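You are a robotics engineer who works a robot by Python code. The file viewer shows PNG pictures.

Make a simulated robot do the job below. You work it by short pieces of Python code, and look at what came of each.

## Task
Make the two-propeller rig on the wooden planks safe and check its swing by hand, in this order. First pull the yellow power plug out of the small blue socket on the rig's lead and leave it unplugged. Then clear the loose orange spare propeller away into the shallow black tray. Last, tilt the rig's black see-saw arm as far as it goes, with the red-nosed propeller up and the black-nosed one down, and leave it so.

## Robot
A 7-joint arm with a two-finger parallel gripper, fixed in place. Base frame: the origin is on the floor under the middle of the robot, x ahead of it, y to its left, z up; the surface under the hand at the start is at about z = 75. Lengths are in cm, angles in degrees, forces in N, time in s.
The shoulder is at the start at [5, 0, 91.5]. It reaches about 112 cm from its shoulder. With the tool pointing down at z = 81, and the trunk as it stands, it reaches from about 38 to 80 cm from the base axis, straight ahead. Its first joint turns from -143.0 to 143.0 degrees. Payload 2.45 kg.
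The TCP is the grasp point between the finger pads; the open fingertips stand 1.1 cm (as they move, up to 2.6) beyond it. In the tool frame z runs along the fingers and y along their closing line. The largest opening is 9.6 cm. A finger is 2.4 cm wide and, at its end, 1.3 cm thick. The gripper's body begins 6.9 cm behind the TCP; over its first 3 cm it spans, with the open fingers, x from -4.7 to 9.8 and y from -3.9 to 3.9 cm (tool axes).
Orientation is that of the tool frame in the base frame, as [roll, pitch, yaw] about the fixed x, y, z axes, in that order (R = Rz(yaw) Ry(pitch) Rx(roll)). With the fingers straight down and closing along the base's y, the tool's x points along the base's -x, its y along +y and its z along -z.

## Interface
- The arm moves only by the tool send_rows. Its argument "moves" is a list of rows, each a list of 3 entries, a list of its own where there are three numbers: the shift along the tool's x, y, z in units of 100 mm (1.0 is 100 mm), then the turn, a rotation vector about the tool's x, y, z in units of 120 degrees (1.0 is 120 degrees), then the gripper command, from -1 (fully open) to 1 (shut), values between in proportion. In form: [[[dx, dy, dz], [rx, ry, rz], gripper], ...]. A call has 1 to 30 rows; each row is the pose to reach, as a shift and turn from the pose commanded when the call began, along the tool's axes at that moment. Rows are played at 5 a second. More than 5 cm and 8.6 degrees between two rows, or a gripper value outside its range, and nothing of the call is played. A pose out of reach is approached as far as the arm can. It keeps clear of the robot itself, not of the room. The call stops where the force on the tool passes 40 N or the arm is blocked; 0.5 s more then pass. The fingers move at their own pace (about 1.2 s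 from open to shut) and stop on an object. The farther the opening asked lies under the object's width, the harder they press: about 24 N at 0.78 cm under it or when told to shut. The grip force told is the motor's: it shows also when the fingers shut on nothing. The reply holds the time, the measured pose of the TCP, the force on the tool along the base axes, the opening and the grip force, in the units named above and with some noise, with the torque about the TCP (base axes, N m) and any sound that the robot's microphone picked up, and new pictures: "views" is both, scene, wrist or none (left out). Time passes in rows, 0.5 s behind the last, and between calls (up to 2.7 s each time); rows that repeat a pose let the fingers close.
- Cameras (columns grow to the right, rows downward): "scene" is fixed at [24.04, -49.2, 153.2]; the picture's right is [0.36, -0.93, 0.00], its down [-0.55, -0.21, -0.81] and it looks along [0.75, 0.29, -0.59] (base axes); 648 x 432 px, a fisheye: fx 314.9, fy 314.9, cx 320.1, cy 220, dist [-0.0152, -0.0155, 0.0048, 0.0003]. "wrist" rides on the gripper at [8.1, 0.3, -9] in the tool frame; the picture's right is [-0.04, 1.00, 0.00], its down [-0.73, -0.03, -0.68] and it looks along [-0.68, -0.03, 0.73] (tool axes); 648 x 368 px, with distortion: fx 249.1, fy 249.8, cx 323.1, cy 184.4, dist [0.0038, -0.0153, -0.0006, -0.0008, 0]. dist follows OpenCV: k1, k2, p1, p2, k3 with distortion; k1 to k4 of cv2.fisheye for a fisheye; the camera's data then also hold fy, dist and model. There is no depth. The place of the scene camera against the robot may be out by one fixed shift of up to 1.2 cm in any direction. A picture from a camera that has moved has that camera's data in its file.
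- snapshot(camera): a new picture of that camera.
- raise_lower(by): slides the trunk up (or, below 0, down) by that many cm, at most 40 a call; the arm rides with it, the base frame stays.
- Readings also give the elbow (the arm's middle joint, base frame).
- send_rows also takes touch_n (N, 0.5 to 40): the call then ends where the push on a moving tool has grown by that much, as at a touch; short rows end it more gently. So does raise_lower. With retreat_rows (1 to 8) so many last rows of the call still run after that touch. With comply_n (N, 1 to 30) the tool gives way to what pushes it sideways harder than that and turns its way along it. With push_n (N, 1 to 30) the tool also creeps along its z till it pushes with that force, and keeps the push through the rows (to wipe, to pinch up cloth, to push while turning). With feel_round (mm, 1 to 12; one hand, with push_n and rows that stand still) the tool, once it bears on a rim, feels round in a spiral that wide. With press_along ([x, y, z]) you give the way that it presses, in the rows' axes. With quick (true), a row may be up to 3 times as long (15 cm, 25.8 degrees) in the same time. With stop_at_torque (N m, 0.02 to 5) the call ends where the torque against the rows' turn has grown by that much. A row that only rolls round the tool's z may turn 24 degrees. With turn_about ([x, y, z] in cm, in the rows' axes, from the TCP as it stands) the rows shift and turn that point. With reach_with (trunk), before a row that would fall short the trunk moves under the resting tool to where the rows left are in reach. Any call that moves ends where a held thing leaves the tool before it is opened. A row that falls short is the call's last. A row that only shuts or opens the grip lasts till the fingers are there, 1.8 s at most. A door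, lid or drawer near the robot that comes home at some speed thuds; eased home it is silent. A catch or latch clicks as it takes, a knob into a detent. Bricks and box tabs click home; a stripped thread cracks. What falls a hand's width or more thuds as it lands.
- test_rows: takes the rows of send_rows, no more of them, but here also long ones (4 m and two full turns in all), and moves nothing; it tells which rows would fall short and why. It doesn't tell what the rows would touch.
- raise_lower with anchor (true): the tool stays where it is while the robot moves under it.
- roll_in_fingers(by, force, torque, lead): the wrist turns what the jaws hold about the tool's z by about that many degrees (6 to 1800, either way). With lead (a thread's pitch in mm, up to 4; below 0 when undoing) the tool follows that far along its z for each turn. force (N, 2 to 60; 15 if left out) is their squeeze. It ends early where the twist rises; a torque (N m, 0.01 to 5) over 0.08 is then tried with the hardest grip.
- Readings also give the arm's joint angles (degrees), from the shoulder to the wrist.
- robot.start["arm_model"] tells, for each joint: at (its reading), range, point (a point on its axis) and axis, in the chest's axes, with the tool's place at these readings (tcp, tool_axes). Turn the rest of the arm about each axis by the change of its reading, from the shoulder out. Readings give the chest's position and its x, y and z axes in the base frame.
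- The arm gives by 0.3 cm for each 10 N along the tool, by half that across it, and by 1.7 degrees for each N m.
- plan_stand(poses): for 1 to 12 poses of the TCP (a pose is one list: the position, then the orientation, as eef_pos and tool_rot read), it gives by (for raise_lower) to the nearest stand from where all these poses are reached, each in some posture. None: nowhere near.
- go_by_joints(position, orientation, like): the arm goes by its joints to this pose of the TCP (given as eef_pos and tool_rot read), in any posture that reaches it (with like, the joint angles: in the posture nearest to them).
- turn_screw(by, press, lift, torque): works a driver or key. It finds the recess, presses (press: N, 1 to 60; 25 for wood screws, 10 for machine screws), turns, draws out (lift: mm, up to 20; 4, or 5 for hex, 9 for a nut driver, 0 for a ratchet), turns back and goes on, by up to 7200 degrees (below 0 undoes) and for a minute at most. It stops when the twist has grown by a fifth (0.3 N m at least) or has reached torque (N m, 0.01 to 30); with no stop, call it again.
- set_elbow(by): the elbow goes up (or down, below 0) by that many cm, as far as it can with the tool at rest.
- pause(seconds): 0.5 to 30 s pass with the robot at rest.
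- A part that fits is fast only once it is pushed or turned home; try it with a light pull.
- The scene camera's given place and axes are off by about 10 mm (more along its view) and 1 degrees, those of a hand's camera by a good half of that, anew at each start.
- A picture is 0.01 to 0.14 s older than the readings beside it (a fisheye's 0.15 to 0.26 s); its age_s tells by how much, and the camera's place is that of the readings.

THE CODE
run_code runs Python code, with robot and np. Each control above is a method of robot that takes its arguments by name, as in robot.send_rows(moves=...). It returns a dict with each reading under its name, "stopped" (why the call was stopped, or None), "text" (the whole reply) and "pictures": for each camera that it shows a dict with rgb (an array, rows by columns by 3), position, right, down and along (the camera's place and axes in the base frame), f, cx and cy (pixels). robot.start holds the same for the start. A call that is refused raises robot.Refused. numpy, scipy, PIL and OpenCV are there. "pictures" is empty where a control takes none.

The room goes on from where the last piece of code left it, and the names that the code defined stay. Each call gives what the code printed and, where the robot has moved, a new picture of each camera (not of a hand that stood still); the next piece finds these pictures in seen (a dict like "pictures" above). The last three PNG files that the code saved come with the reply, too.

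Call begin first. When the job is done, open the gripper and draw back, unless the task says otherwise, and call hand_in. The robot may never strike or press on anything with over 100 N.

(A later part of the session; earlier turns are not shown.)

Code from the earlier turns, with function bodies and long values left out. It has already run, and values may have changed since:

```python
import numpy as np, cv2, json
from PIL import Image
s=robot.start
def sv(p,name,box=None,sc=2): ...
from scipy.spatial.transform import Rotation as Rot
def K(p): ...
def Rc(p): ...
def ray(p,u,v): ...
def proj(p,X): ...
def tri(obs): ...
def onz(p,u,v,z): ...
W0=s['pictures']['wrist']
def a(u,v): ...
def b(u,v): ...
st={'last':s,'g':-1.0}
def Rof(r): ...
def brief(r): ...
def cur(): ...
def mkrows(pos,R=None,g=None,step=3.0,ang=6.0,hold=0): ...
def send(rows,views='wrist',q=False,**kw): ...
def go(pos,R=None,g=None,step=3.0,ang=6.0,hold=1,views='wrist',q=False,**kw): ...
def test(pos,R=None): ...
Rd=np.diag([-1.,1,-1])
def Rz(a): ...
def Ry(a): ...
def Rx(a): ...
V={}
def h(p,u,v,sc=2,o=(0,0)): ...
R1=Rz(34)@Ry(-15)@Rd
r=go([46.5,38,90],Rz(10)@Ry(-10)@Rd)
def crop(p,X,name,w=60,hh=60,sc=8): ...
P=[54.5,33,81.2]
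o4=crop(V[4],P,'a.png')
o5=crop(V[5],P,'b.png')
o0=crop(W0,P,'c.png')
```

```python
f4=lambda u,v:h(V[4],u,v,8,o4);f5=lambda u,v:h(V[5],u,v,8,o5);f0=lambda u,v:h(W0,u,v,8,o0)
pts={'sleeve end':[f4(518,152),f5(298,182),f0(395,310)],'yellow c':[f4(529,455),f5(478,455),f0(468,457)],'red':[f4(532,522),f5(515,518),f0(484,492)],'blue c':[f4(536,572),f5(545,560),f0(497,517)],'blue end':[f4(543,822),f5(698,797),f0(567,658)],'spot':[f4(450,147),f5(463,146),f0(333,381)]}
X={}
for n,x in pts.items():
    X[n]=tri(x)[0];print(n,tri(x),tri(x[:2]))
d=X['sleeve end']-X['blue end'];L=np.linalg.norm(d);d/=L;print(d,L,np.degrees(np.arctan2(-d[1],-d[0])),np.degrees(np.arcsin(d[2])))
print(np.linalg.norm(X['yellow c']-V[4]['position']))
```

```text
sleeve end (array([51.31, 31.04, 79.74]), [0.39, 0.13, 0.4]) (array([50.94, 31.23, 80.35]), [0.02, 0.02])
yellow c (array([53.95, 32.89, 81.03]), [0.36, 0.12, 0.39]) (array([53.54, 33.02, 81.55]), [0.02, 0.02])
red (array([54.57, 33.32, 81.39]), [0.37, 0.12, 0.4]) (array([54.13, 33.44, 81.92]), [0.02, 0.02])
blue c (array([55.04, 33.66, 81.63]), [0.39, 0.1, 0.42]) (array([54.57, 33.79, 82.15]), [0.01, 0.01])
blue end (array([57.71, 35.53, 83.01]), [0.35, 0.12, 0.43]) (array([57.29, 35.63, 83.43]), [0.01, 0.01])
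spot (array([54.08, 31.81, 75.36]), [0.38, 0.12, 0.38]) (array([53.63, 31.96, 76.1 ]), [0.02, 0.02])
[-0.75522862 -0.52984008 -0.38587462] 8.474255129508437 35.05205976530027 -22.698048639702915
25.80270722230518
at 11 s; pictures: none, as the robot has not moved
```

```python
from scipy.optimize import least_squares
V[0]=W0
mask=np.full((368,648),255,np.uint8)
cv2.fillPoly(mask,[np.array([(215,145),(260,145),(260,200),(245,250),(275,275),(410,275),(430,230),(405,180),(415,138),(455,138),(520,200),(480,290),(515,368),(180,368),(200,290),(155,215)])],0)
sift=cv2.SIFT_create(4000,contrastThreshold=0.02)
FE={}
def feats(k):
    if k not in FE:
        g=cv2.cvtColor(np.asarray(V[k]['rgb']).astype('uint8'),cv2.COLOR_RGB2GRAY);g=cv2.resize(g,None,fx=2,fy=2,interpolation=cv2.INTER_CUBIC)
        kp,de=sift.detectAndCompute(g,cv2.resize(mask,None,fx=2,fy=2))
        uv=np.array([(np.array(q.pt)+.5-.25)/2-.5 for q in kp])
        n=cv2.undistortPointsIter(uv[:,None],K(V[k]),np.array(V[k]['dist'],float),None,None,(3,50,1e-9))[:,0]
        FE[k]=(np.c_[n,np.ones(len(n))],de)
    return FE[k]
def matches(keys):
    M=[]
    for i in keys:
        for j in keys:
            if j<=i: continue
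            (n1,d1),(n2,d2)=feats(i),feats(j)
            m=[x for x,y in cv2.BFMatcher().knnMatch(d1,d2,k=2) if x.distance<.7*y.distance]
            if len(m)<8: continue
            A=n1[[x.queryIdx for x in m]];B=n2[[x.trainIdx for x in m]]
            e=epi(np.zeros(6),i,j,A,B);ok=abs(e)<12
            if ok.sum()>=8: M.append((i,j,A[ok],B[ok]))
    return M
def campose(x,p):
    R=Rc(p);return np.array(p['position'],float)+R@x[3:6],R@Rot.from_rotvec(x[:3],degrees=True).as_matrix()
def epi(x,i,j,A,B):
    o1,R1_=campose(x,V[i]);o2,R2_=campose(x,V[j])
    t=R1_.T@(o2-o1);E=np.cross(np.eye(3),t/np.linalg.norm(t))@(R1_.T@R2_)
    EB=B@E.T;EA=A@E
    return 249*np.sum(A*EB,1)/np.sqrt(EB[:,0]**2+EB[:,1]**2+EA[:,0]**2+EA[:,1]**2)
M=matches(sorted(V));print([(i,j,len(A)) for i,j,A,B in M])
def res(x): return np.concatenate([epi(x,*m)/np.sqrt(max(1,len(m[2])/20)) for m in M]+[x[:3]/0.6*.5,x[3:]/.4*.5])
o=least_squares(res,np.zeros(6),loss='soft_l1',f_scale=.5);print(o.x.round(3),np.median(abs(res(np.zeros(6)))),np.median(abs(o.fun)))
print(np.sqrt(np.diag(np.linalg.inv(o.jac.T@o.jac)))*.5)
HE=o.x.copy()
sv(V[2],'a.png',(200,130,470,270),4.5)
```

```text
[(0, 1, 141), (0, 2, 36), (0, 3, 54), (0, 4, 17), (0, 5, 11), (1, 2, 190), (1, 3, 41), (1, 4, 17), (1, 5, 30), (2, 3, 53), (2, 4, 38), (2, 5, 53), (3, 4, 200), (3, 5, 52), (4, 5, 61)]
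[-0.17   0.342  0.221 -0.673 -0.013 -1.119] 0.40830295345632894 0.2949470352401704
[0.06555589 0.06037219 0.04400514 0.11725609 0.24792138 0.19833938]
at 11 s; pictures: a.png
```

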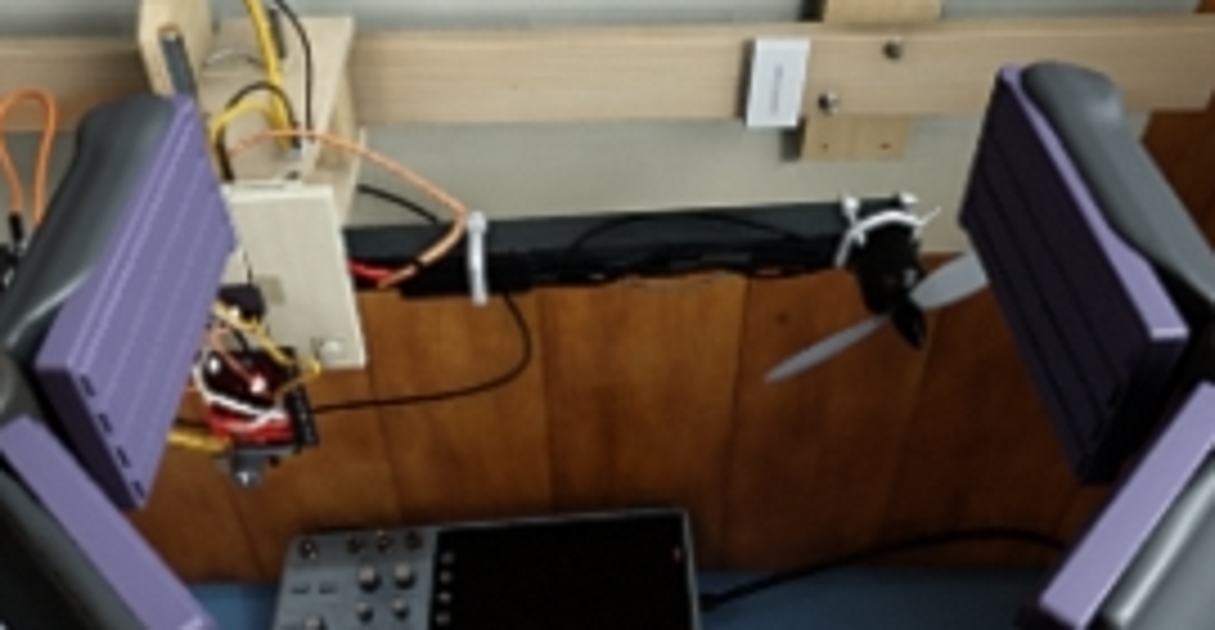

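```python
def cor(p,x=None):
    x=HE if x is None else x
    q=dict(p);o,R=campose(x,p);q['position']=o;q['right'],q['down'],q['along']=R.T;return q
pT=np.array(s['eef_pos']);RT=Rof(s)
FP=np.array([[1.15,-4.8,1.1],[-1.15,-4.8,1.1],[1.15,4.8,1.1],[-1.15,4.8,1.1]])
FU=np.array([(241.8,151.2),(252.5,182.5),(422.3,144.7),(413.2,178.1)])
print(proj(W0,pT+FP@RT.T)-FU);print(proj(cor(W0),pT+FP@RT.T)-FU)
def res2(x): return np.r_[res(x),((proj(cor(W0,x),pT+FP@RT.T)-FU)/2).ravel()]
o=least_squares(res2,HE,loss='soft_l1',f_scale=.5);print(o.x.round(3),np.median(abs(o.fun)));HE=o.x.copy()
print(proj(cor(W0),pT+FP@RT.T)-FU)
def tric(obs): return tri([(cor(p),u,v) for p,u,v in obs])
for n,x in pts.items():
    X[n]=tric(x)[0];print(n,tric(x),tric(x[:2]))
```

```text
[[-18.99538696   2.46829576]
 [-16.54531386   5.20311371]
 [ -1.72992781   2.29189798]
 [ -2.10878389   4.39824885]]
[[ 0.22087628  4.80499408]
 [-0.33058676  4.71443528]
 [ 0.91985991  4.68446504]
 [ 0.91798314  3.67286619]]
[-0.072  0.3    0.228 -0.678  0.251 -1.252] 0.2904890711613844
[[ 1.29507472  0.62377463]
 [ 0.54774614  0.72875502]
 [ 0.16738739  0.45373171]
 [ 0.36821259 -0.35240416]]
sleeve end (array([50.69, 30.41, 80.75]), [0.06, 0.02, 0.05]) (array([50.63, 30.43, 80.84]), [0.02, 0.02])
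yellow c (array([53.36, 32.27, 82.01]), [0.04, 0.02, 0.03]) (array([53.29, 32.27, 82.07]), [0.01, 0.01])
red (array([53.99, 32.69, 82.36]), [0.06, 0.02, 0.05]) (array([53.89, 32.69, 82.44]), [0.0, 0.0])
blue c (array([54.46, 33.04, 82.59]), [0.07, 0.04, 0.05]) (array([54.35, 33.04, 82.68]), [0.03, 0.03])
blue end (array([57.18, 34.92, 83.95]), [0.05, 0.01, 0.04]) (array([57.14, 34.93, 84.  ]), [0.02, 0.02])
spot (array([53.46, 31.21, 76.39]), [0.05, 0.02, 0.04]) (array([53.38, 31.21, 76.49]), [0.02, 0.02])
at 11 s; pictures: none, as the robot has not moved
```

```python
d=X['sleeve end']-X['blue end'];d/=np.linalg.norm(d);AX=d
yaw=np.degrees(np.arctan2(-d[1],-d[0]));print(d,yaw,np.degrees(np.arcsin(d[2])))
print('rod',tric([h(V[3],665,293),h(V[4],682,421),h(V[2],476,276),b(688,380)]))
RG=Rz(yaw)@Ry(-26)@Rd
G=X['yellow c']+0.65*AX
print(G)
def gcmd(w): return float(np.clip(1-2*w/9.6,-1,1))
r=go([46.5,33,92],Rz(25)@Ry(-20)@Rd,g=gcmd(4.0),q=True)
r=go(G-6*RG[:,2],RG,step=1.5,hold=3,touch_n=5); V[6]=r['pictures']['wrist']
def mark(p,Xs,name,box=None,sc=2):
    im=np.asarray(p['rgb']).astype('uint8');o=(0,0)
    if box: im=im[box[1]:box[3],box[0]:box[2]];o=box[:2]
    im=cv2.resize(im,None,fx=sc,fy=sc,interpolation=cv2.INTER_CUBIC)
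    for u,v in proj(cor(p) if p['model']!='fisheye' else p,Xs): cv2.drawMarker(im,(int((u-o[0]+.5)*sc),int((v-o[1]+.5)*sc)),(0,255,0),cv2.MARKER_CROSS,10,1)
    Image.fromarray(im).save(name)
mark(V[6],[X[k] for k in X]+[G],'a.png',(220,40,440,280),4)
```

```text
[-0.76116164 -0.52894284 -0.37530312] 34.796026278268315 -22.043048774687087
rod (array([55.79, 34.86, 91.68]), [0.1, 0.12, 0.15, 0.02])
[52.86524493 31.92618716 81.76605297]
{'stopped': None, 'eef_pos': [50.61, 30.31, 87.14], 'tool_rot': [179.7, 25.8, -145.3], 'contact_force': [-0.2, 0.0, -0.4], 'wrist_torque': [0.0, -0.02, 0.04], 'finger_gap': 4.05, 'grasp_force': 0.1, 'joint angles': [-33.6, 10.4, 1.1, 30.5, -26.8, 0.4, 23.9]}
   ['mean force: [-0.01, 0.02, 0.23]', "joints allow a turn about the tool's z of: [340.0, -330.0]"]
at 16 s; pictures: scene, wrist, a.png
```

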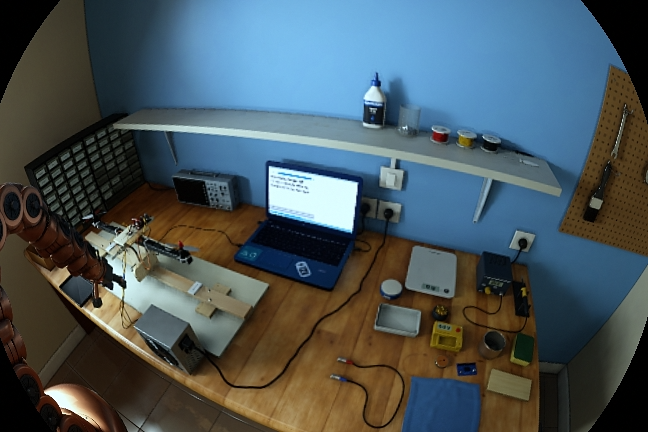

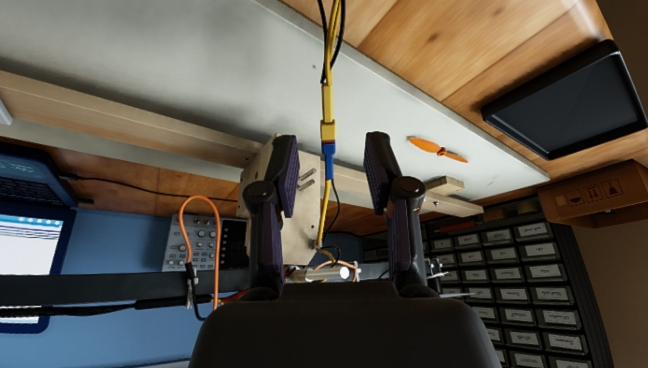

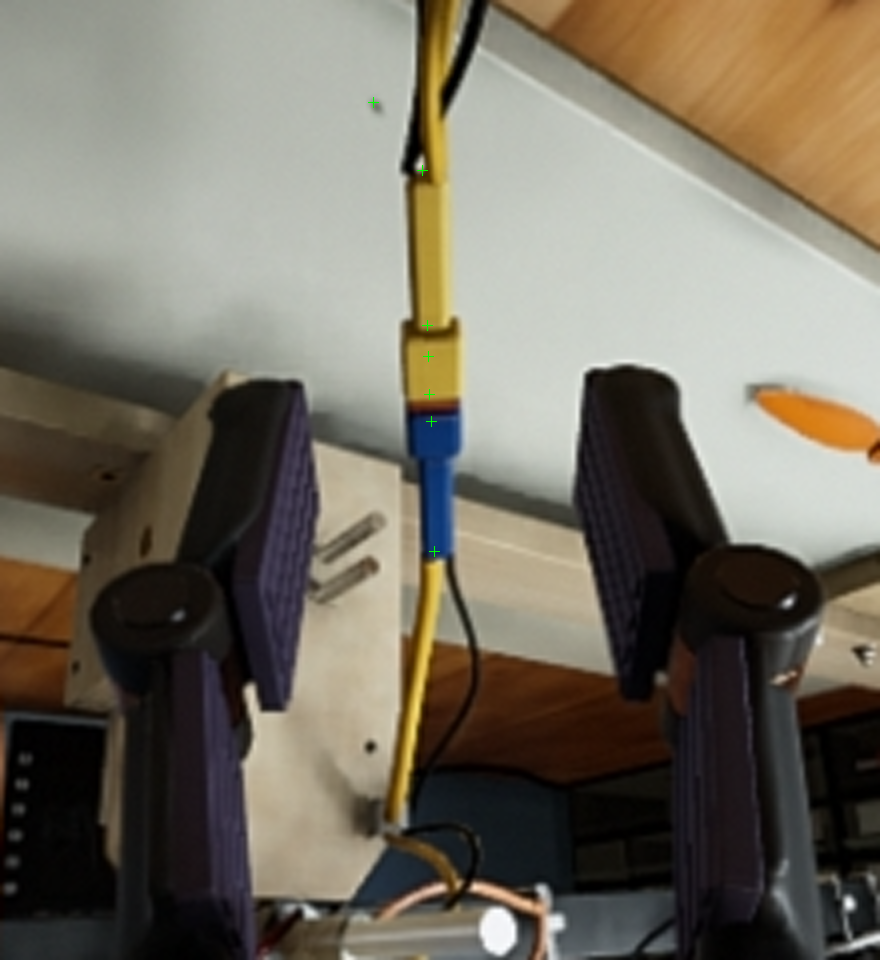

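```python
f6=lambda u,v:h(V[6],u,v,4,(220,40))
for n,x in {'sleeve end':f6(428,178),'yellow c':f6(432,362),'red':f6(434,404),'blue c':f6(435,432),'blue end':f6(438,560)}.items():
    pts[n].append(x);print(n,tric(pts[n]),tric(pts[n][1:2]+[x]))
r=robot.raise_lower(by=-10,anchor=True);st['last']=r;brief(r)
r=go(G-3.2*RG[:,2],RG,step=.7,hold=3,touch_n=4); V[7]=r['pictures']['wrist']
mark(V[7],[X[k] for k in X]+[G],'a.png',(220,40,440,280),4)
```

```text
sleeve end (array([50.65, 30.42, 80.84]), [0.02, 0.04, 0.1, 0.09]) (array([50.57, 30.45, 80.94]), [0.04, 0.04])
yellow c (array([53.32, 32.27, 82.1 ]), [0.03, 0.05, 0.07, 0.08]) (array([53.23, 32.28, 82.18]), [0.04, 0.04])
red (array([53.92, 32.69, 82.49]), [0.05, 0.06, 0.1, 0.12]) (array([53.8 , 32.71, 82.6 ]), [0.06, 0.06])
blue c (array([54.38, 33.03, 82.74]), [0.04, 0.09, 0.11, 0.13]) (array([54.26, 33.04, 82.85]), [0.09, 0.09])
blue end (array([57.1 , 34.9 , 84.08]), [0.02, 0.07, 0.1, 0.11]) (array([57.  , 34.92, 84.15]), [0.07, 0.07])
{'stopped': None, 'eef_pos': [50.64, 30.32, 87.17], 'tool_rot': [179.7, 25.9, -145.3], 'contact_force': [0.5, -0.4, 0.0], 'wrist_torque': [-0.01, -0.03, -0.02], 'finger_gap': 4.05, 'grasp_force': 0.0, 'joint angles': [-36.5, 6.7, 6.1, 28.9, -27.4, 6.6, 18.7]}
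{'stopped': None, 'eef_pos': [51.94, 31.28, 84.65], 'tool_rot': [-179.6, 26.0, -144.8], 'contact_force': [0.2, 0.6, -1.3], 'wrist_torque': [0.02, -0.03, -0.02], 'finger_gap': 4.05, 'grasp_force': 0.0, 'joint angles': [-36.3, 8.2, 5.0, 28.5, -26.9, 5.4, 19.4]}
   ['mean force: [0.14, 0.2, 0.03]', "joints allow a turn about the tool's z of: [220.0, -220.0]"]
at 20 s; pictures: scene, wrist, a.png
```

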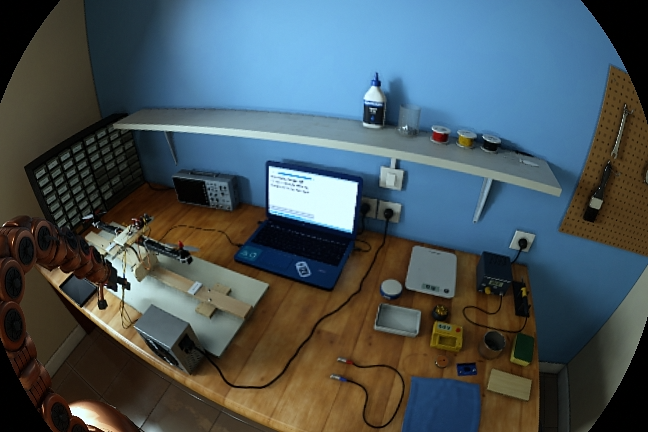

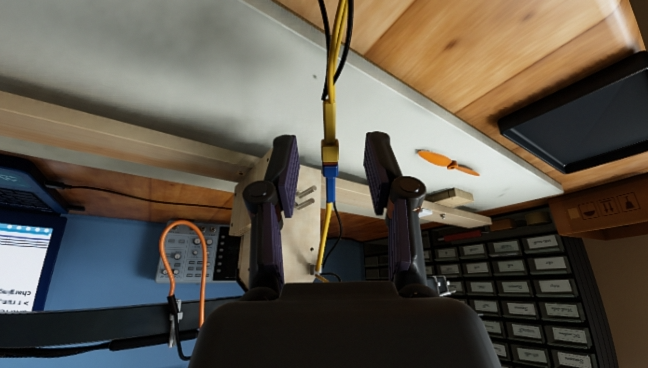

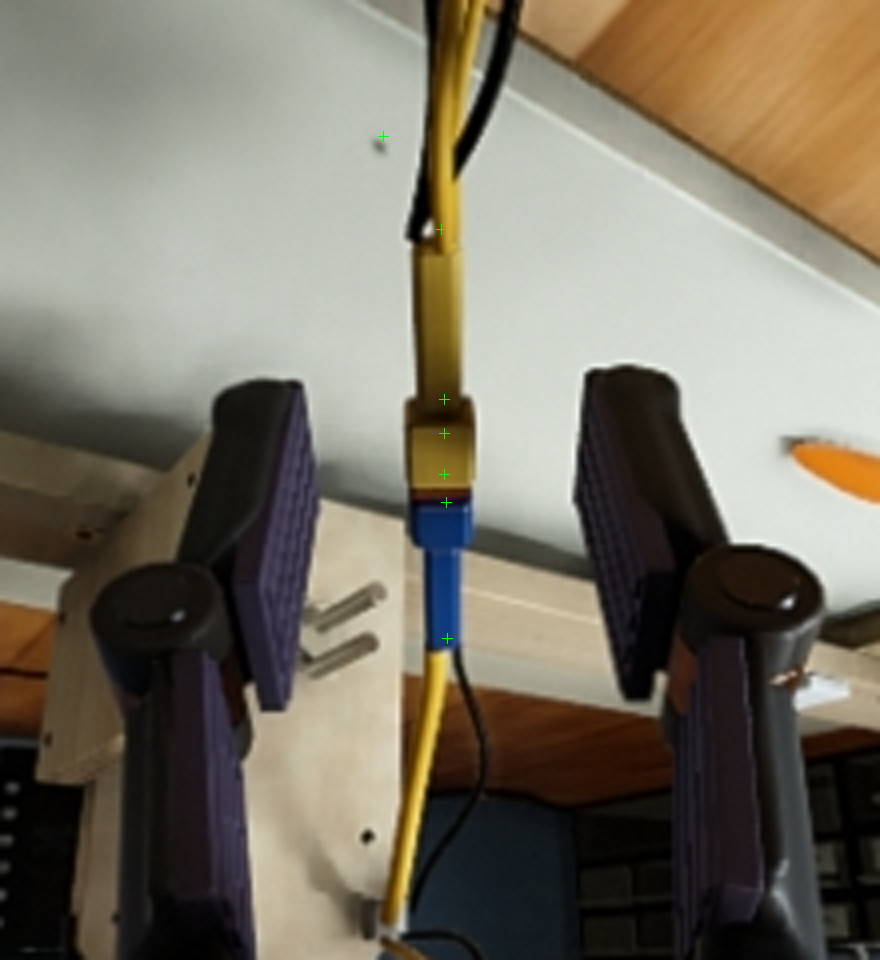

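```python
r=go(G-0.7*RG[:,2]+np.array([-.05,-.03,0]),RG,step=.6,hold=3,touch_n=4); V[8]=r['pictures']['wrist']
p0,R0=cur()
pad=[p0+R0@np.array([x,y,z]) for x in(-1.2,1.2) for y in (-.6,.6) for z in (0.2,)]
mark(V[8],[X[k] for k in X]+pad,'a.png',(260,80,400,240),6)
sv(robot.snapshot(camera='scene')['pictures']['scene'],'b.png',(60,220,190,340),8)
```

```text
{'stopped': None, 'eef_pos': [52.42, 31.63, 82.36], 'tool_rot': [179.9, 26.0, -145.0], 'contact_force': [0.3, 0.4, 0.2], 'wrist_torque': [0.0, -0.01, 0.02], 'finger_gap': 4.05, 'grasp_force': 0.0, 'joint angles': [-35.9, 9.3, 4.6, 28.5, -26.6, 4.3, 19.6]}
   ['mean force: [0.18, -0.09, -0.34]', "joints allow a turn about the tool's z of: [220.0, -220.0]"]
at 22 s; pictures: scene, wrist, a.png, b.png
```

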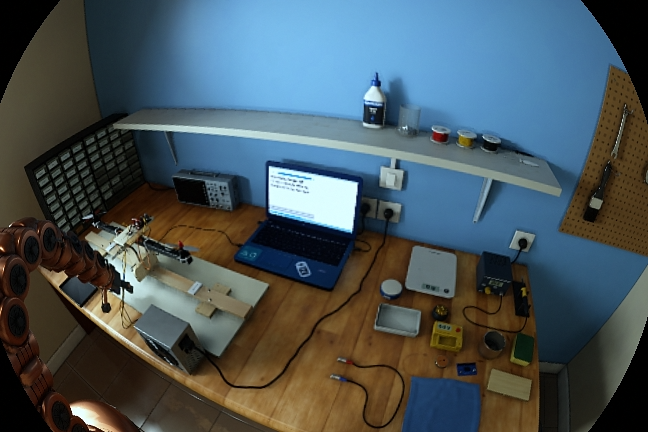

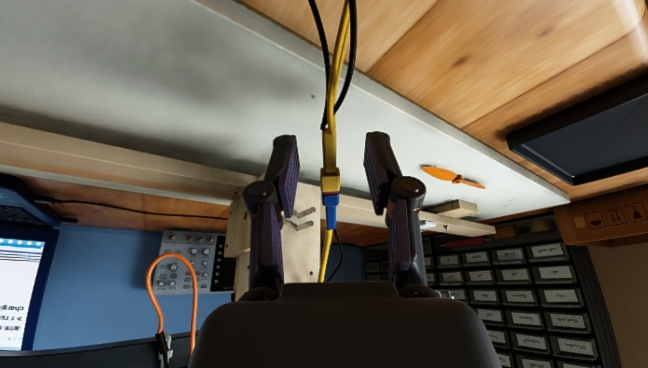

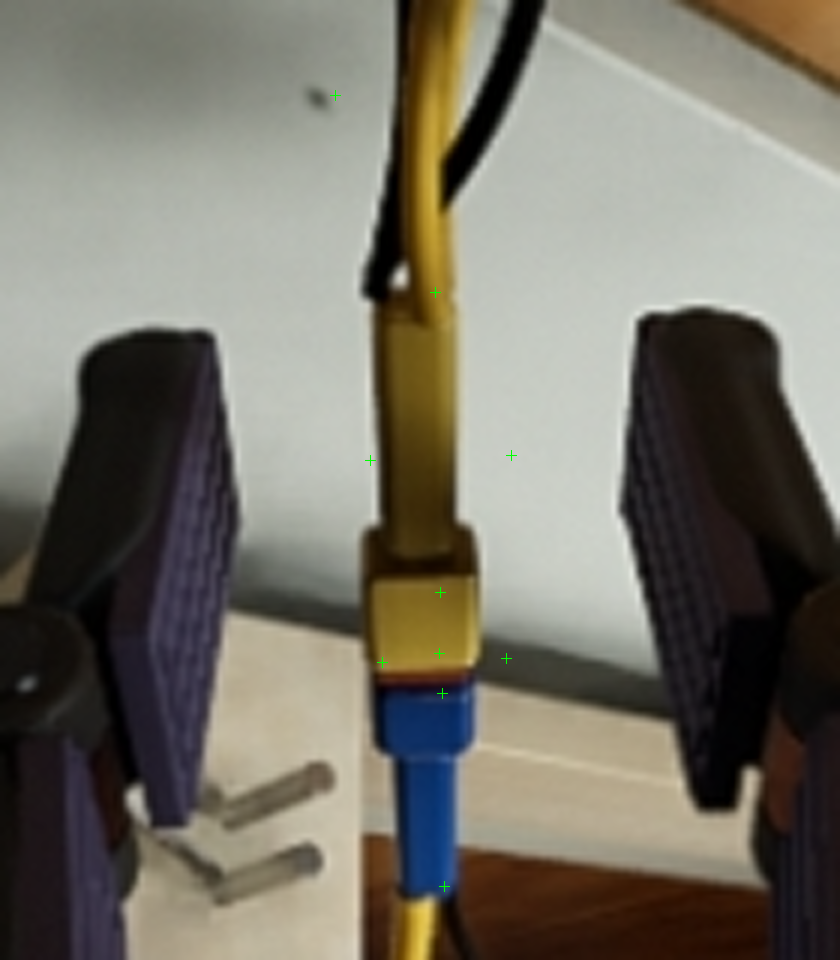

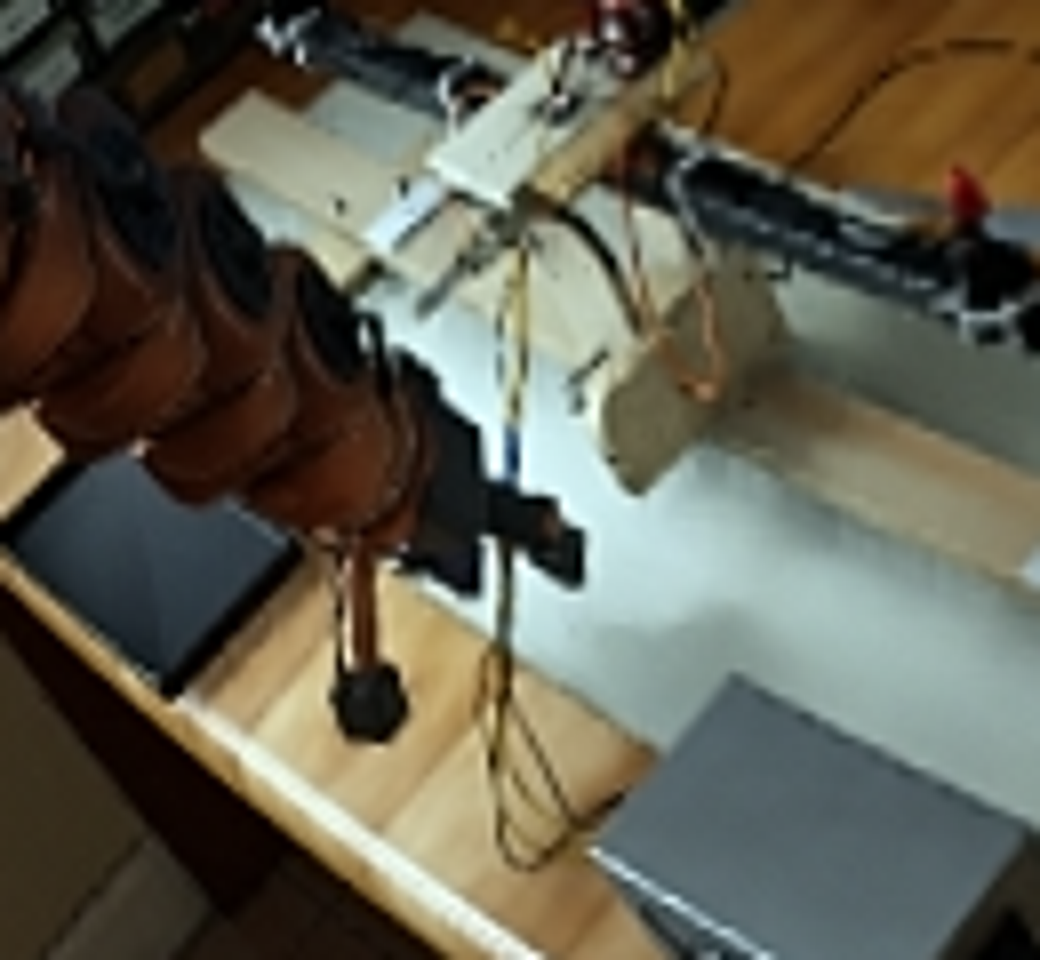

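```python
rows=[[[0.005,-0.01,0],[0,0,0],gcmd(w)] for w in (4,3.3,2.6,2.0,1.6,1.2,0.8,0.4,0,0,0,0)]
r=send(rows);V[9]=r['pictures']['wrist']
sv(V[9],'a.png',(260,80,400,240),6)
```

```text
{'stopped': None, 'eef_pos': [52.49, 31.39, 82.35], 'tool_rot': [179.9, 25.8, -145.3], 'contact_force': [-0.1, 0.4, 0.9], 'wrist_torque': [0.02, -0.02, -0.01], 'finger_gap': 1.01, 'grasp_force': 23.9, 'joint angles': [-35.8, 9.3, 4.4, 28.6, -26.5, 4.3, 19.8]}
   ['mean force: [0.15, -0.11, 0.04]', "joints allow a turn about the tool's z of: [220.0, -220.0]"]
at 25 s; pictures: scene, wrist, a.png
```

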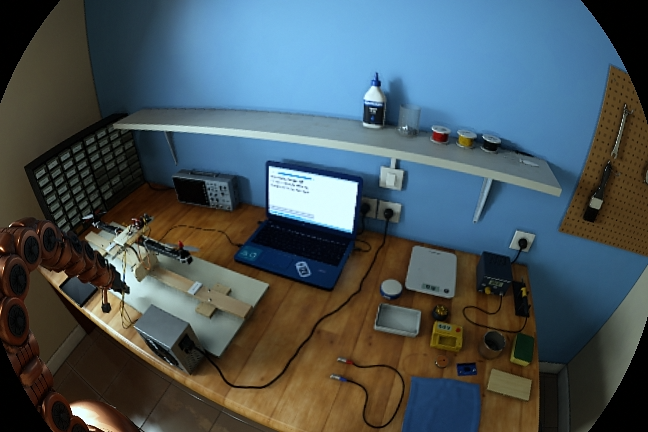

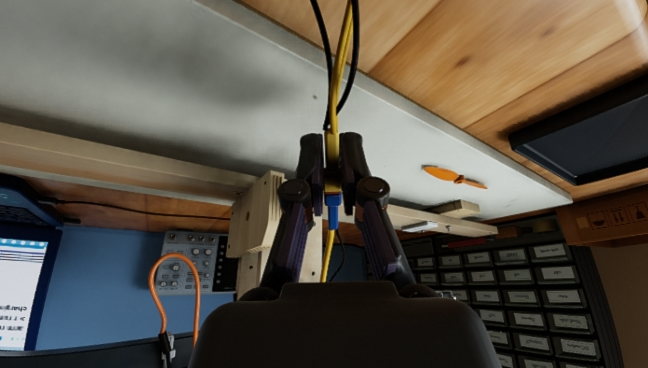

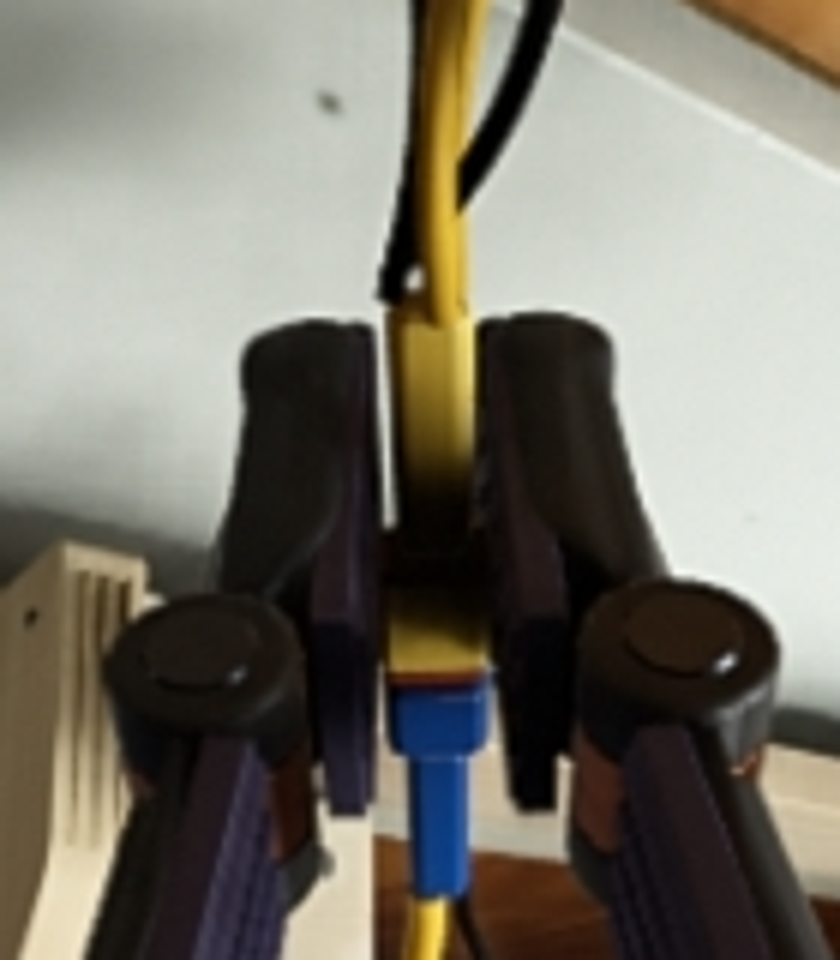

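```python
def rel(dw,n=4,hold=3,g=None,views=None,**kw):
    p0,R0=cur();dd=R0.T@np.array(dw,float);g=st['g'] if g is None else g
    rows=[[list(map(float,dd*i/n/10)),[0,0,0],float(g)] for i in range(1,n+1)]
    return send(rows+[rows[-1]]*hold,views,**kw)
for i in range(3):
    r=rel(AX*0.4,n=4,views='wrist')
    if r['stopped'] or np.linalg.norm(r['contact_force'])>20: break
sv(r['pictures']['wrist'],'a.png',(260,80,400,240),6)
```

```text
{'stopped': None, 'eef_pos': [52.31, 31.26, 82.49], 'tool_rot': [180.0, 26.2, -145.5], 'contact_force': [4.1, 2.3, 2.4], 'wrist_torque': [0.08, -0.1, -0.01], 'finger_gap': 1.01, 'grasp_force': 23.8, 'joint angles': [-35.5, 9.1, 4.1, 28.8, -26.3, 4.0, 20.0]}
   ['mean force: [3.25, 1.3, 2.07]', "joints allow a turn about the tool's z of: [220.0, -220.0]"]
{'stopped': None, 'eef_pos': [51.78, 31.09, 82.18], 'tool_rot': [179.9, 25.8, -145.4], 'contact_force': [-0.3, -0.9, 0.5], 'wrist_torque': [-0.01, 0.01, -0.02], 'finger_gap': 1.01, 'grasp_force': 24.0, 'joint angles': [-35.3, 9.0, 3.9, 29.1, -26.2, 3.8, 20.1]}
   ['mean force: [1.81, 0.98, 0.94]', "joints allow a turn about the tool's z of: [230.0, -220.0]", 'heard: pop']
{'stopped': None, 'eef_pos': [51.54, 30.82, 81.93], 'tool_rot': [179.9, 25.8, -145.4], 'contact_force': [0.1, 0.7, -0.6], 'wrist_torque': [0.02, 0.01, -0.01], 'finger_gap': 1.01, 'grasp_force': 23.6, 'joint angles': [-35.1, 9.0, 3.7, 29.3, -26.1, 3.6, 20.2]}
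   ['mean force: [-0.13, 0.32, 0.54]', "joints allow a turn about the tool's z of: [230.0, -220.0]"]
at 30 s; pictures: scene, wrist, a.png
```

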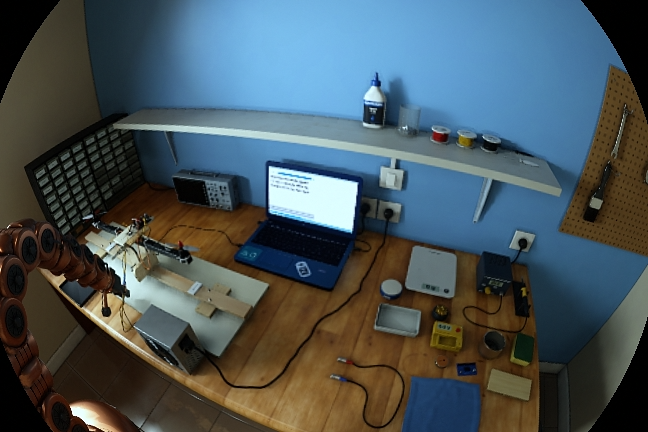

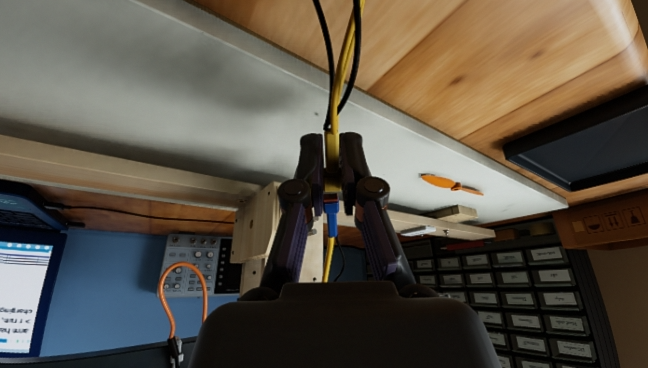

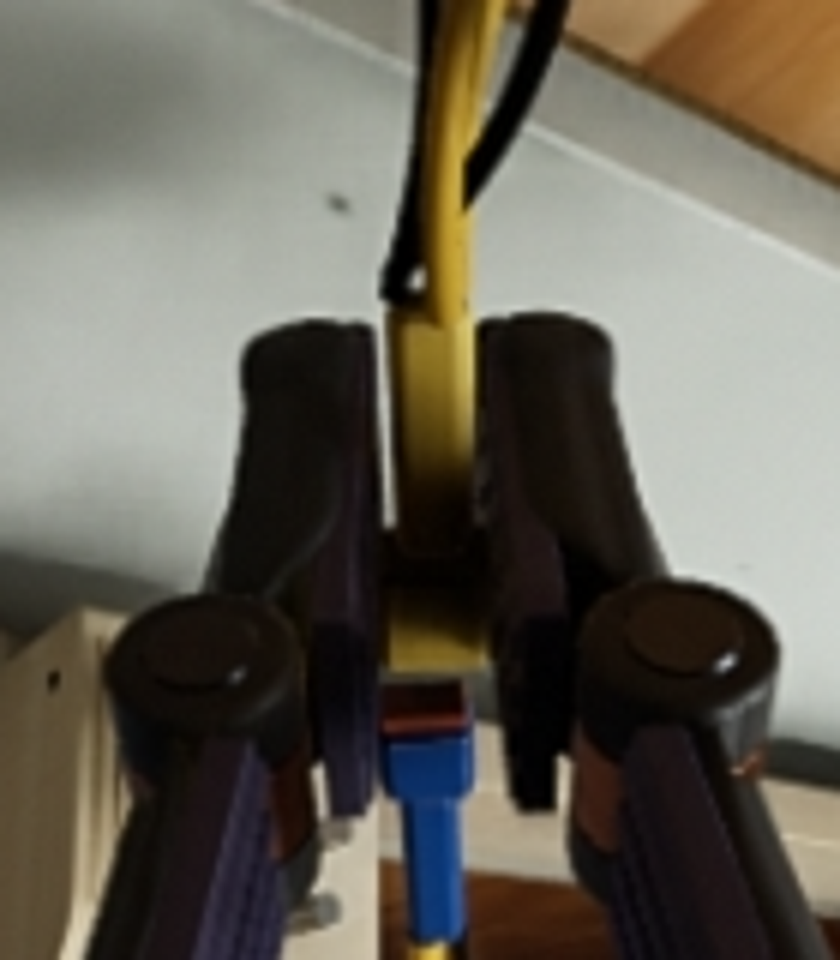

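```python
r=rel(AX*1.5,n=4,views='wrist')
print('mat corner',tric([h(V[1],1161,140),h(V[2],981,140),h(V[3],1008,310),h(V[4],1064,371)]))
for uv in [(450,141),(650,139),(850,136)]: print(onz(cor(V[1]),uv[0]/2,uv[1]/2,76.4))
for n,x in [('prop',[h(V[2],688,191),h(V[1],863,187),b(866,258),h(V[3],815,238)]),('tip a',[h(V[2],626,194),h(V[1],798,189),b(754,263),h(V[3],762,209)]),('tip b',[h(V[2],751,188),h(V[1],927,184),b(974,255),h(V[3],860,262)]),('tray c1',[h(V[2],666,123),h(V[1],856,116),h(V[3],855,170)]),('tray c2',[h(V[2],885,114),h(V[1],1076,110),h(V[3],988,262)]),('tray c3',[h(V[3],1109,187),h(V[4],1205,246)]),('tray c4',[h(V[3],980,51),h(V[4],1080,89)]),('red nose',[h(V[2],178,448),b(96,696),h(V[3],44,366)]),('black nose',[h(V[2],807,412),b(1172,632),h(V[3],833,498)]),('whiteL',[h(V[2],745,297),h(V[1],906,293),b(904,453)]),('whiteR',[h(V[2],303,305),b(119,465),h(V[3],251,112)])]:
    print(n,tric(x))
sv(r['pictures']['wrist'],'a.png',None,2)
```

```text
{'stopped': None, 'eef_pos': [50.37, 29.97, 81.39], 'tool_rot': [179.9, 25.8, -145.4], 'contact_force': [-0.9, 0.1, 0.7], 'wrist_torque': [-0.03, 0.05, -0.04], 'finger_gap': 1.01, 'grasp_force': 23.8, 'joint angles': [-34.4, 8.6, 2.7, 30.3, -25.5, 2.6, 20.9]}
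   ['mean force: [0.19, 0.24, 0.35]', "joints allow a turn about the tool's z of: [230.0, -230.0]"]
mat corner (array([52.77, 80.27, 76.27]), [0.3, 0.15, 0.22, 0.12])
[50.57 13.17 76.4 ]
[51.18 31.79 76.4 ]
[51.68 50.43 76.4 ]
prop (array([56.31, 52.42, 76.83]), [0.09, 0.19, 0.03, 0.12])
tip a (array([56.5 , 46.18, 76.47]), [0.06, 0.14, 0.09, 0.16])
tip b (array([56.24, 58.67, 76.85]), [0.1, 0.19, 0.08, 0.17])
tray c1 (array([50.  , 50.4 , 75.99]), [0.2, 0.26, 0.21])
tray c2 (array([49.98, 70.4 , 76.3 ]), [0.17, 0.26, 0.19])
tray c3 (array([39.16, 69.78, 76.52]), [0.1, 0.1])
tray c4 (array([39.17, 50.38, 75.35]), [0.07, 0.07])
red nose (array([66.68,  8.32, 99.25]), [0.15, 0.09, 0.2])
black nose (array([67.22, 61.25, 96.81]), [0.05, 0.1, 0.09])
whiteL (array([67.04, 58.63, 80.07]), [0.12, 0.25, 0.16])
whiteR (array([66.27,  9.48, 79.45]), [0.04, 0.1, 0.14])
at 31 s; pictures: scene, wrist, a.png
```

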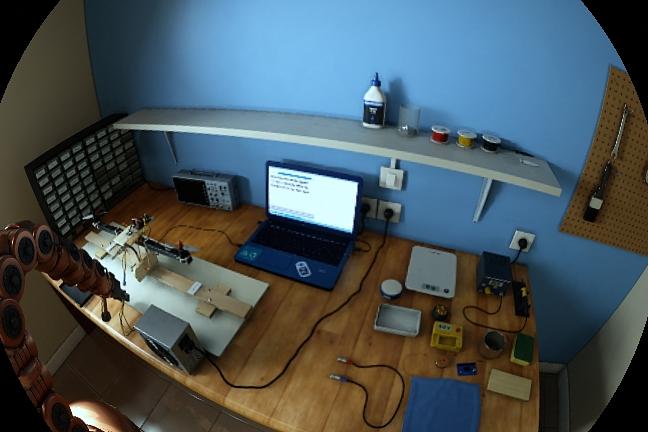

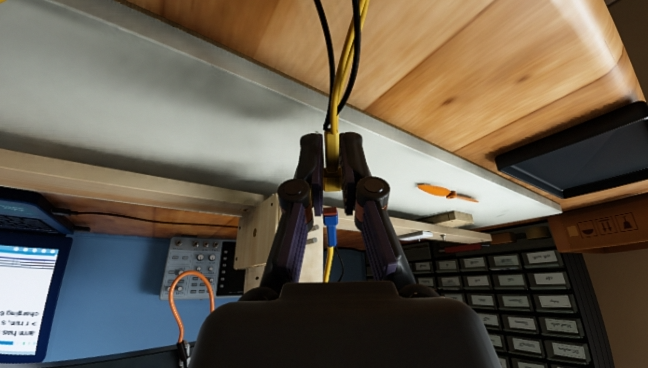

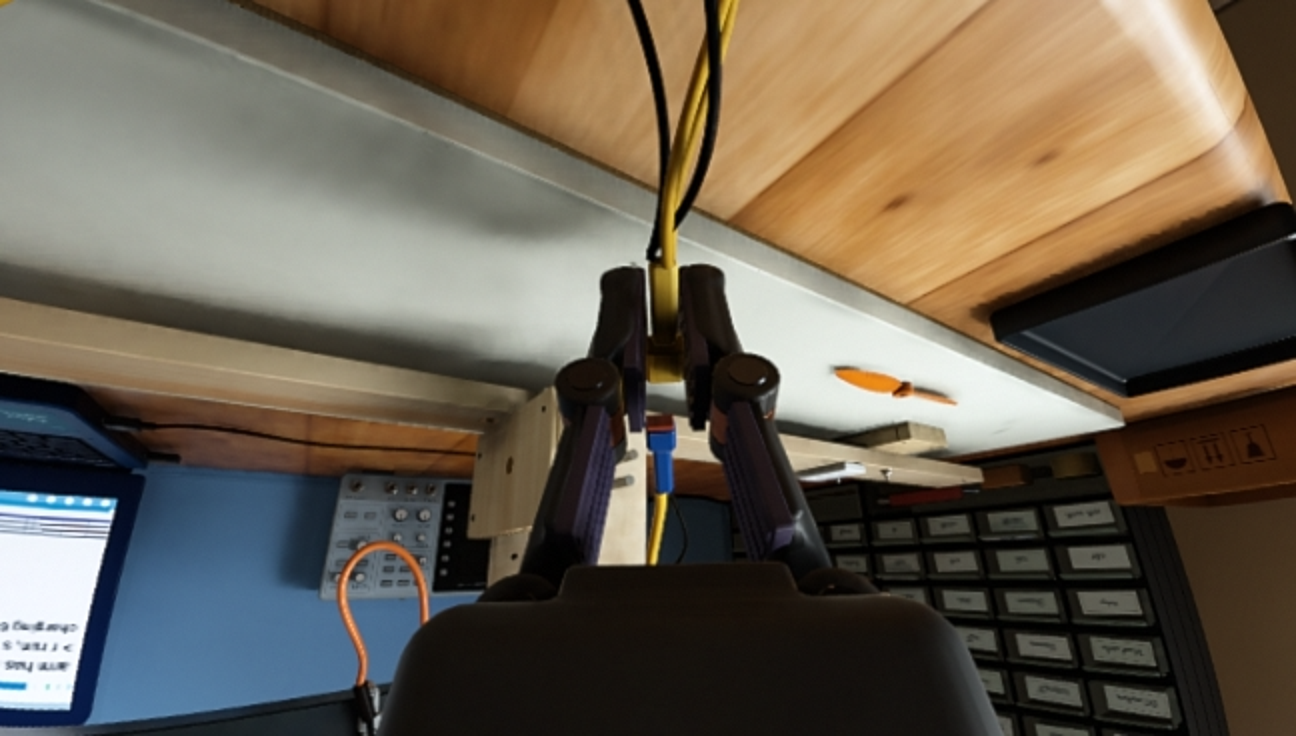

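```python
RP=Rz(yaw)@Ry(-12)@Rd
r=go([47.5,28.5,80.5],RP,step=.8,ang=3,hold=2,touch_n=5)
r=go([47.5,28.5,76.8],RP,step=.25,hold=2,touch_n=2.5)
sv(r['pictures']['wrist'],'a.png',(200,30,460,260),4)
```

```text
{'stopped': None, 'eef_pos': [47.5, 28.5, 80.5], 'tool_rot': [179.7, 12.3, -145.4], 'contact_force': [0.4, 0.9, -0.8], 'wrist_torque': [0.04, -0.01, 0.02], 'finger_gap': 1.01, 'grasp_force': 23.8, 'joint angles': [-38.2, 9.2, 7.9, 28.1, -26.4, 9.7, 16.7]}
   ['mean force: [0.11, 0.6, -0.23]', "joints allow a turn about the tool's z of: [210.0, -210.0]"]
{'stopped': "stopped in row 13: the force on the tool changed by as much as was asked; the commanded pose now lies on the row's line, as far along as the tool got", 'eef_pos': [47.52, 28.7, 77.79], 'tool_rot': [-179.7, 12.0, -145.4], 'contact_force': [0.7, 0.5, 0.8], 'wrist_torque': [0.01, 0.02, -0.01], 'finger_gap': 1.01, 'grasp_force': 24.0, 'joint angles': [-37.7, 10.2, 6.6, 28.5, -25.9, 8.2, 17.7]}
   ["joints allow a turn about the tool's z of: [210.0, -210.0]", "stopped in row 13: the force on the tool changed by as much as was asked; the commanded pose now lies on the row's line, as far along as the tool got"]
at 37 s; pictures: scene, wrist, a.png
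```

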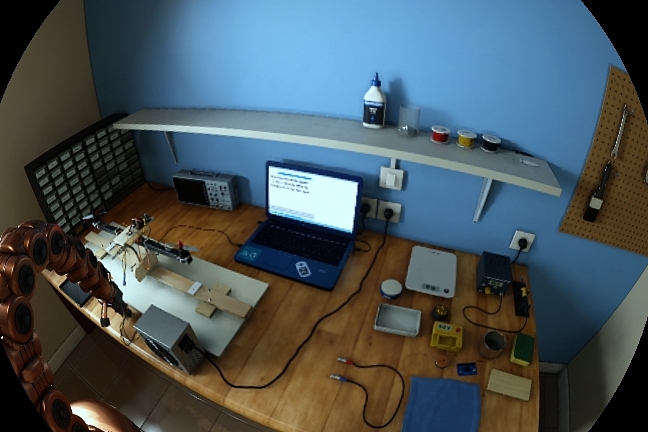

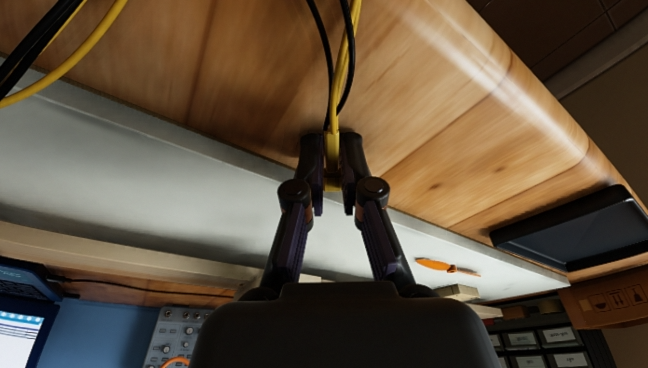

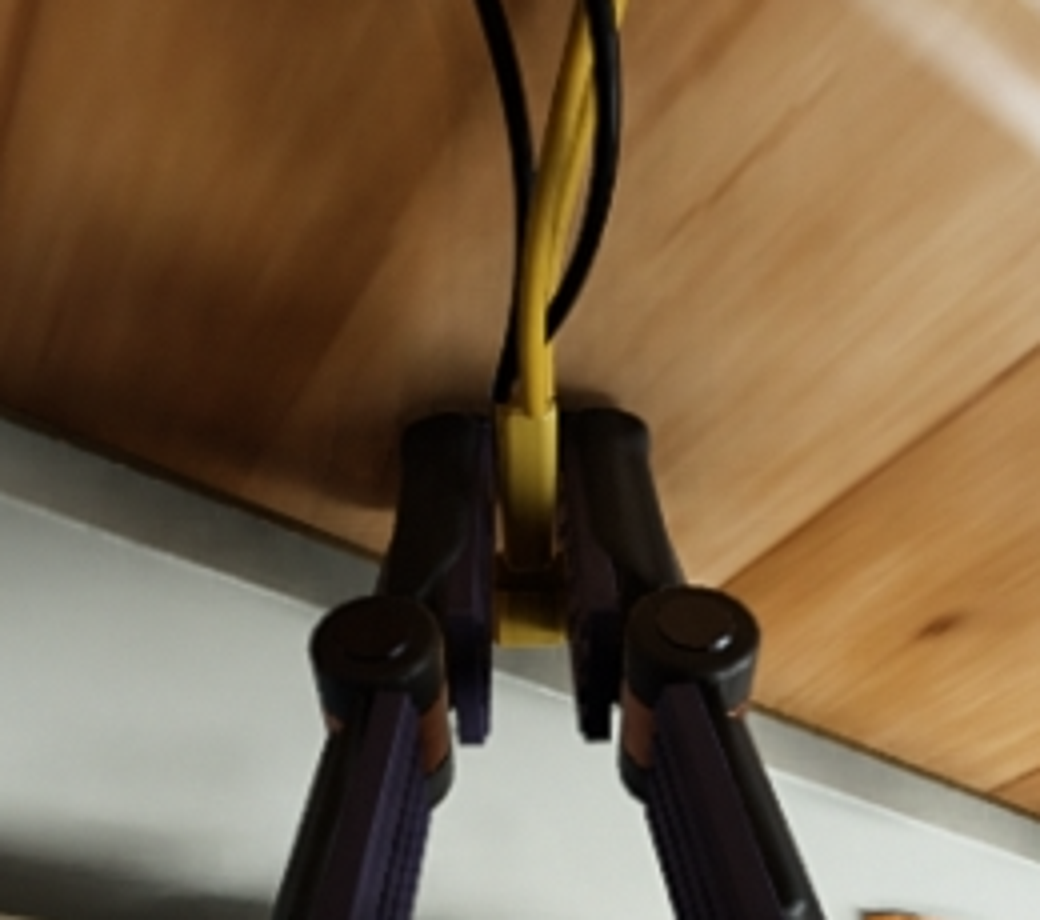

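```python
rows=[[[0,0,-0.005],[0,0,0],gcmd(w)] for w in (0.5,0.9,1.2,1.5,1.8,2.2,2.8,3.4,3.4,3.4)]
r=send(rows)
r=go([47.5,29.5,90],RP,step=1.5,hold=2);V[10]=r['pictures']['wrist']
```

```text
{'stopped': None, 'eef_pos': [47.46, 28.64, 77.85], 'tool_rot': [-179.7, 11.9, -145.4], 'contact_force': [-0.3, 0.5, -0.4], 'wrist_torque': [0.01, -0.02, -0.01], 'finger_gap': 3.35, 'grasp_force': 0.1, 'joint angles': [-37.8, 10.2, 6.6, 28.4, -25.9, 8.3, 17.7]}
   ['mean force: [-0.12, 0.27, -0.05]', "joints allow a turn about the tool's z of: [210.0, -210.0]"]
{'stopped': None, 'eef_pos': [47.54, 29.33, 90.28], 'tool_rot': [-179.7, 12.1, -144.8], 'contact_force': [0.3, 0.3, 0.3], 'wrist_torque': [0.04, -0.01, -0.03], 'finger_gap': 3.35, 'grasp_force': 0.0, 'joint angles': [-42.2, 6.5, 9.3, 25.5, -24.1, 15.8, 13.6]}
   ['mean force: [-0.01, -0.03, 0.65]', "joints allow a turn about the tool's z of: [200.0, -200.0]"]
at 42 s; pictures: scene, wrist
```

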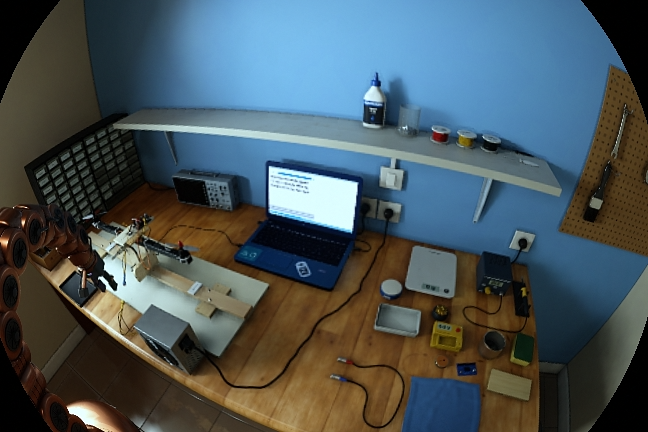

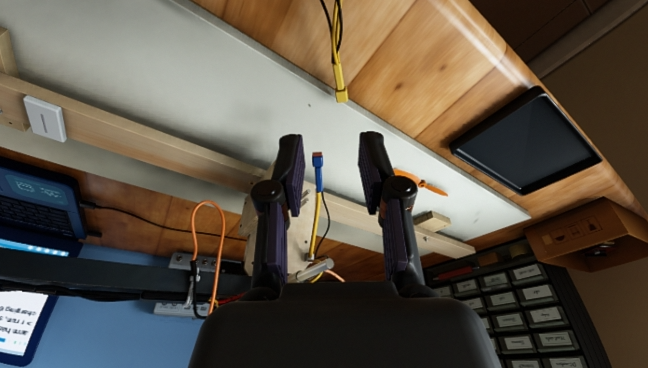

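```python
def eul(R): return list(map(float,Rot.from_matrix(R).as_euler('xyz',degrees=True)))
for yw in (90,-90):
    R=Rz(yw)@Rd
    print(yw,robot.plan_stand(poses=[[56.3,52.4,78.8]+eul(R),[56.3,52.4,88]+eul(R),[44.6,60.4,78]+eul(R),[44.6,60.4,88]+eul(R)])['text'])
test([50,52,90],Rz(0)@Ry(-10)@Rd)
```

```text
90 by: 10.0
-90 by: 10.0
every row is in reach
at 42 s; pictures: scene, wrist
```

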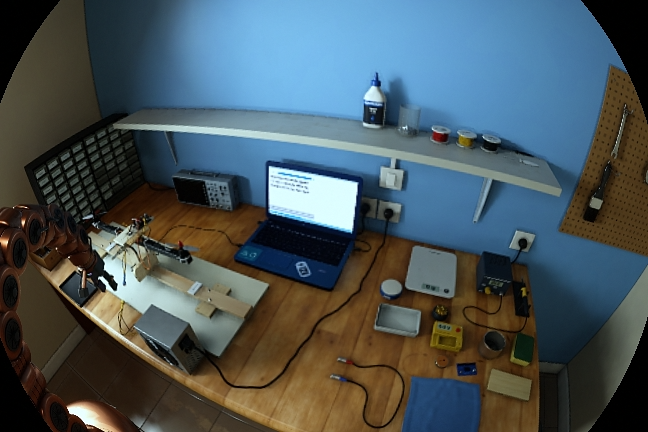

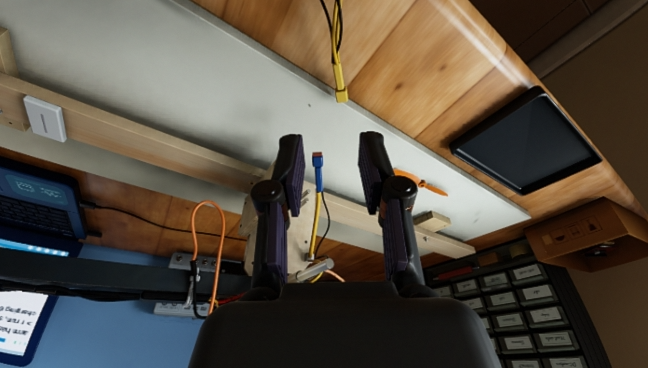

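```python
r=go([46,31,92],Rz(25)@Ry(-8)@Rd,q=True)
r=robot.raise_lower(by=14,anchor=True);st['last']=r;brief(r);print(r['trunk travel left (down, up)'])
r=go([46,42,92],Rz(5)@Ry(-5)@Rd,step=2.5,q=True,touch_n=8)
r=go([51,52,88],Rd,step=2.5,hold=3,touch_n=8);V[11]=r['pictures']['wrist']
o11=crop(V[11],[56.3,52.4,76.8],'a.png',100,50,6)
```

```text
{'stopped': None, 'eef_pos': [46.13, 31.05, 91.93], 'tool_rot': [179.7, 8.0, -155.1], 'contact_force': [-0.6, 0.8, -0.2], 'wrist_torque': [0.0, 0.03, -0.03], 'finger_gap': 3.35, 'grasp_force': 0.0, 'joint angles': [-41.6, 11.0, 5.7, 26.9, -20.1, 10.8, 26.1]}
[-61.5, 2.5]
{'stopped': None, 'eef_pos': [51.06, 52.0, 88.11], 'tool_rot': [179.9, -0.1, -180.0], 'contact_force': [0.1, 0.3, 0.2], 'wrist_torque': [-0.01, 0.04, 0.0], 'finger_gap': 3.35, 'grasp_force': 0.2, 'joint angles': [-51.8, 23.5, 2.5, 8.3, -1.5, 25.4, 47.4]}
   ['mean force: [-0.22, -0.12, -0.32]', "joints allow a turn about the tool's z of: [130.0, -230.0]"]
at 56 s; pictures: scene, wrist, a.png
```

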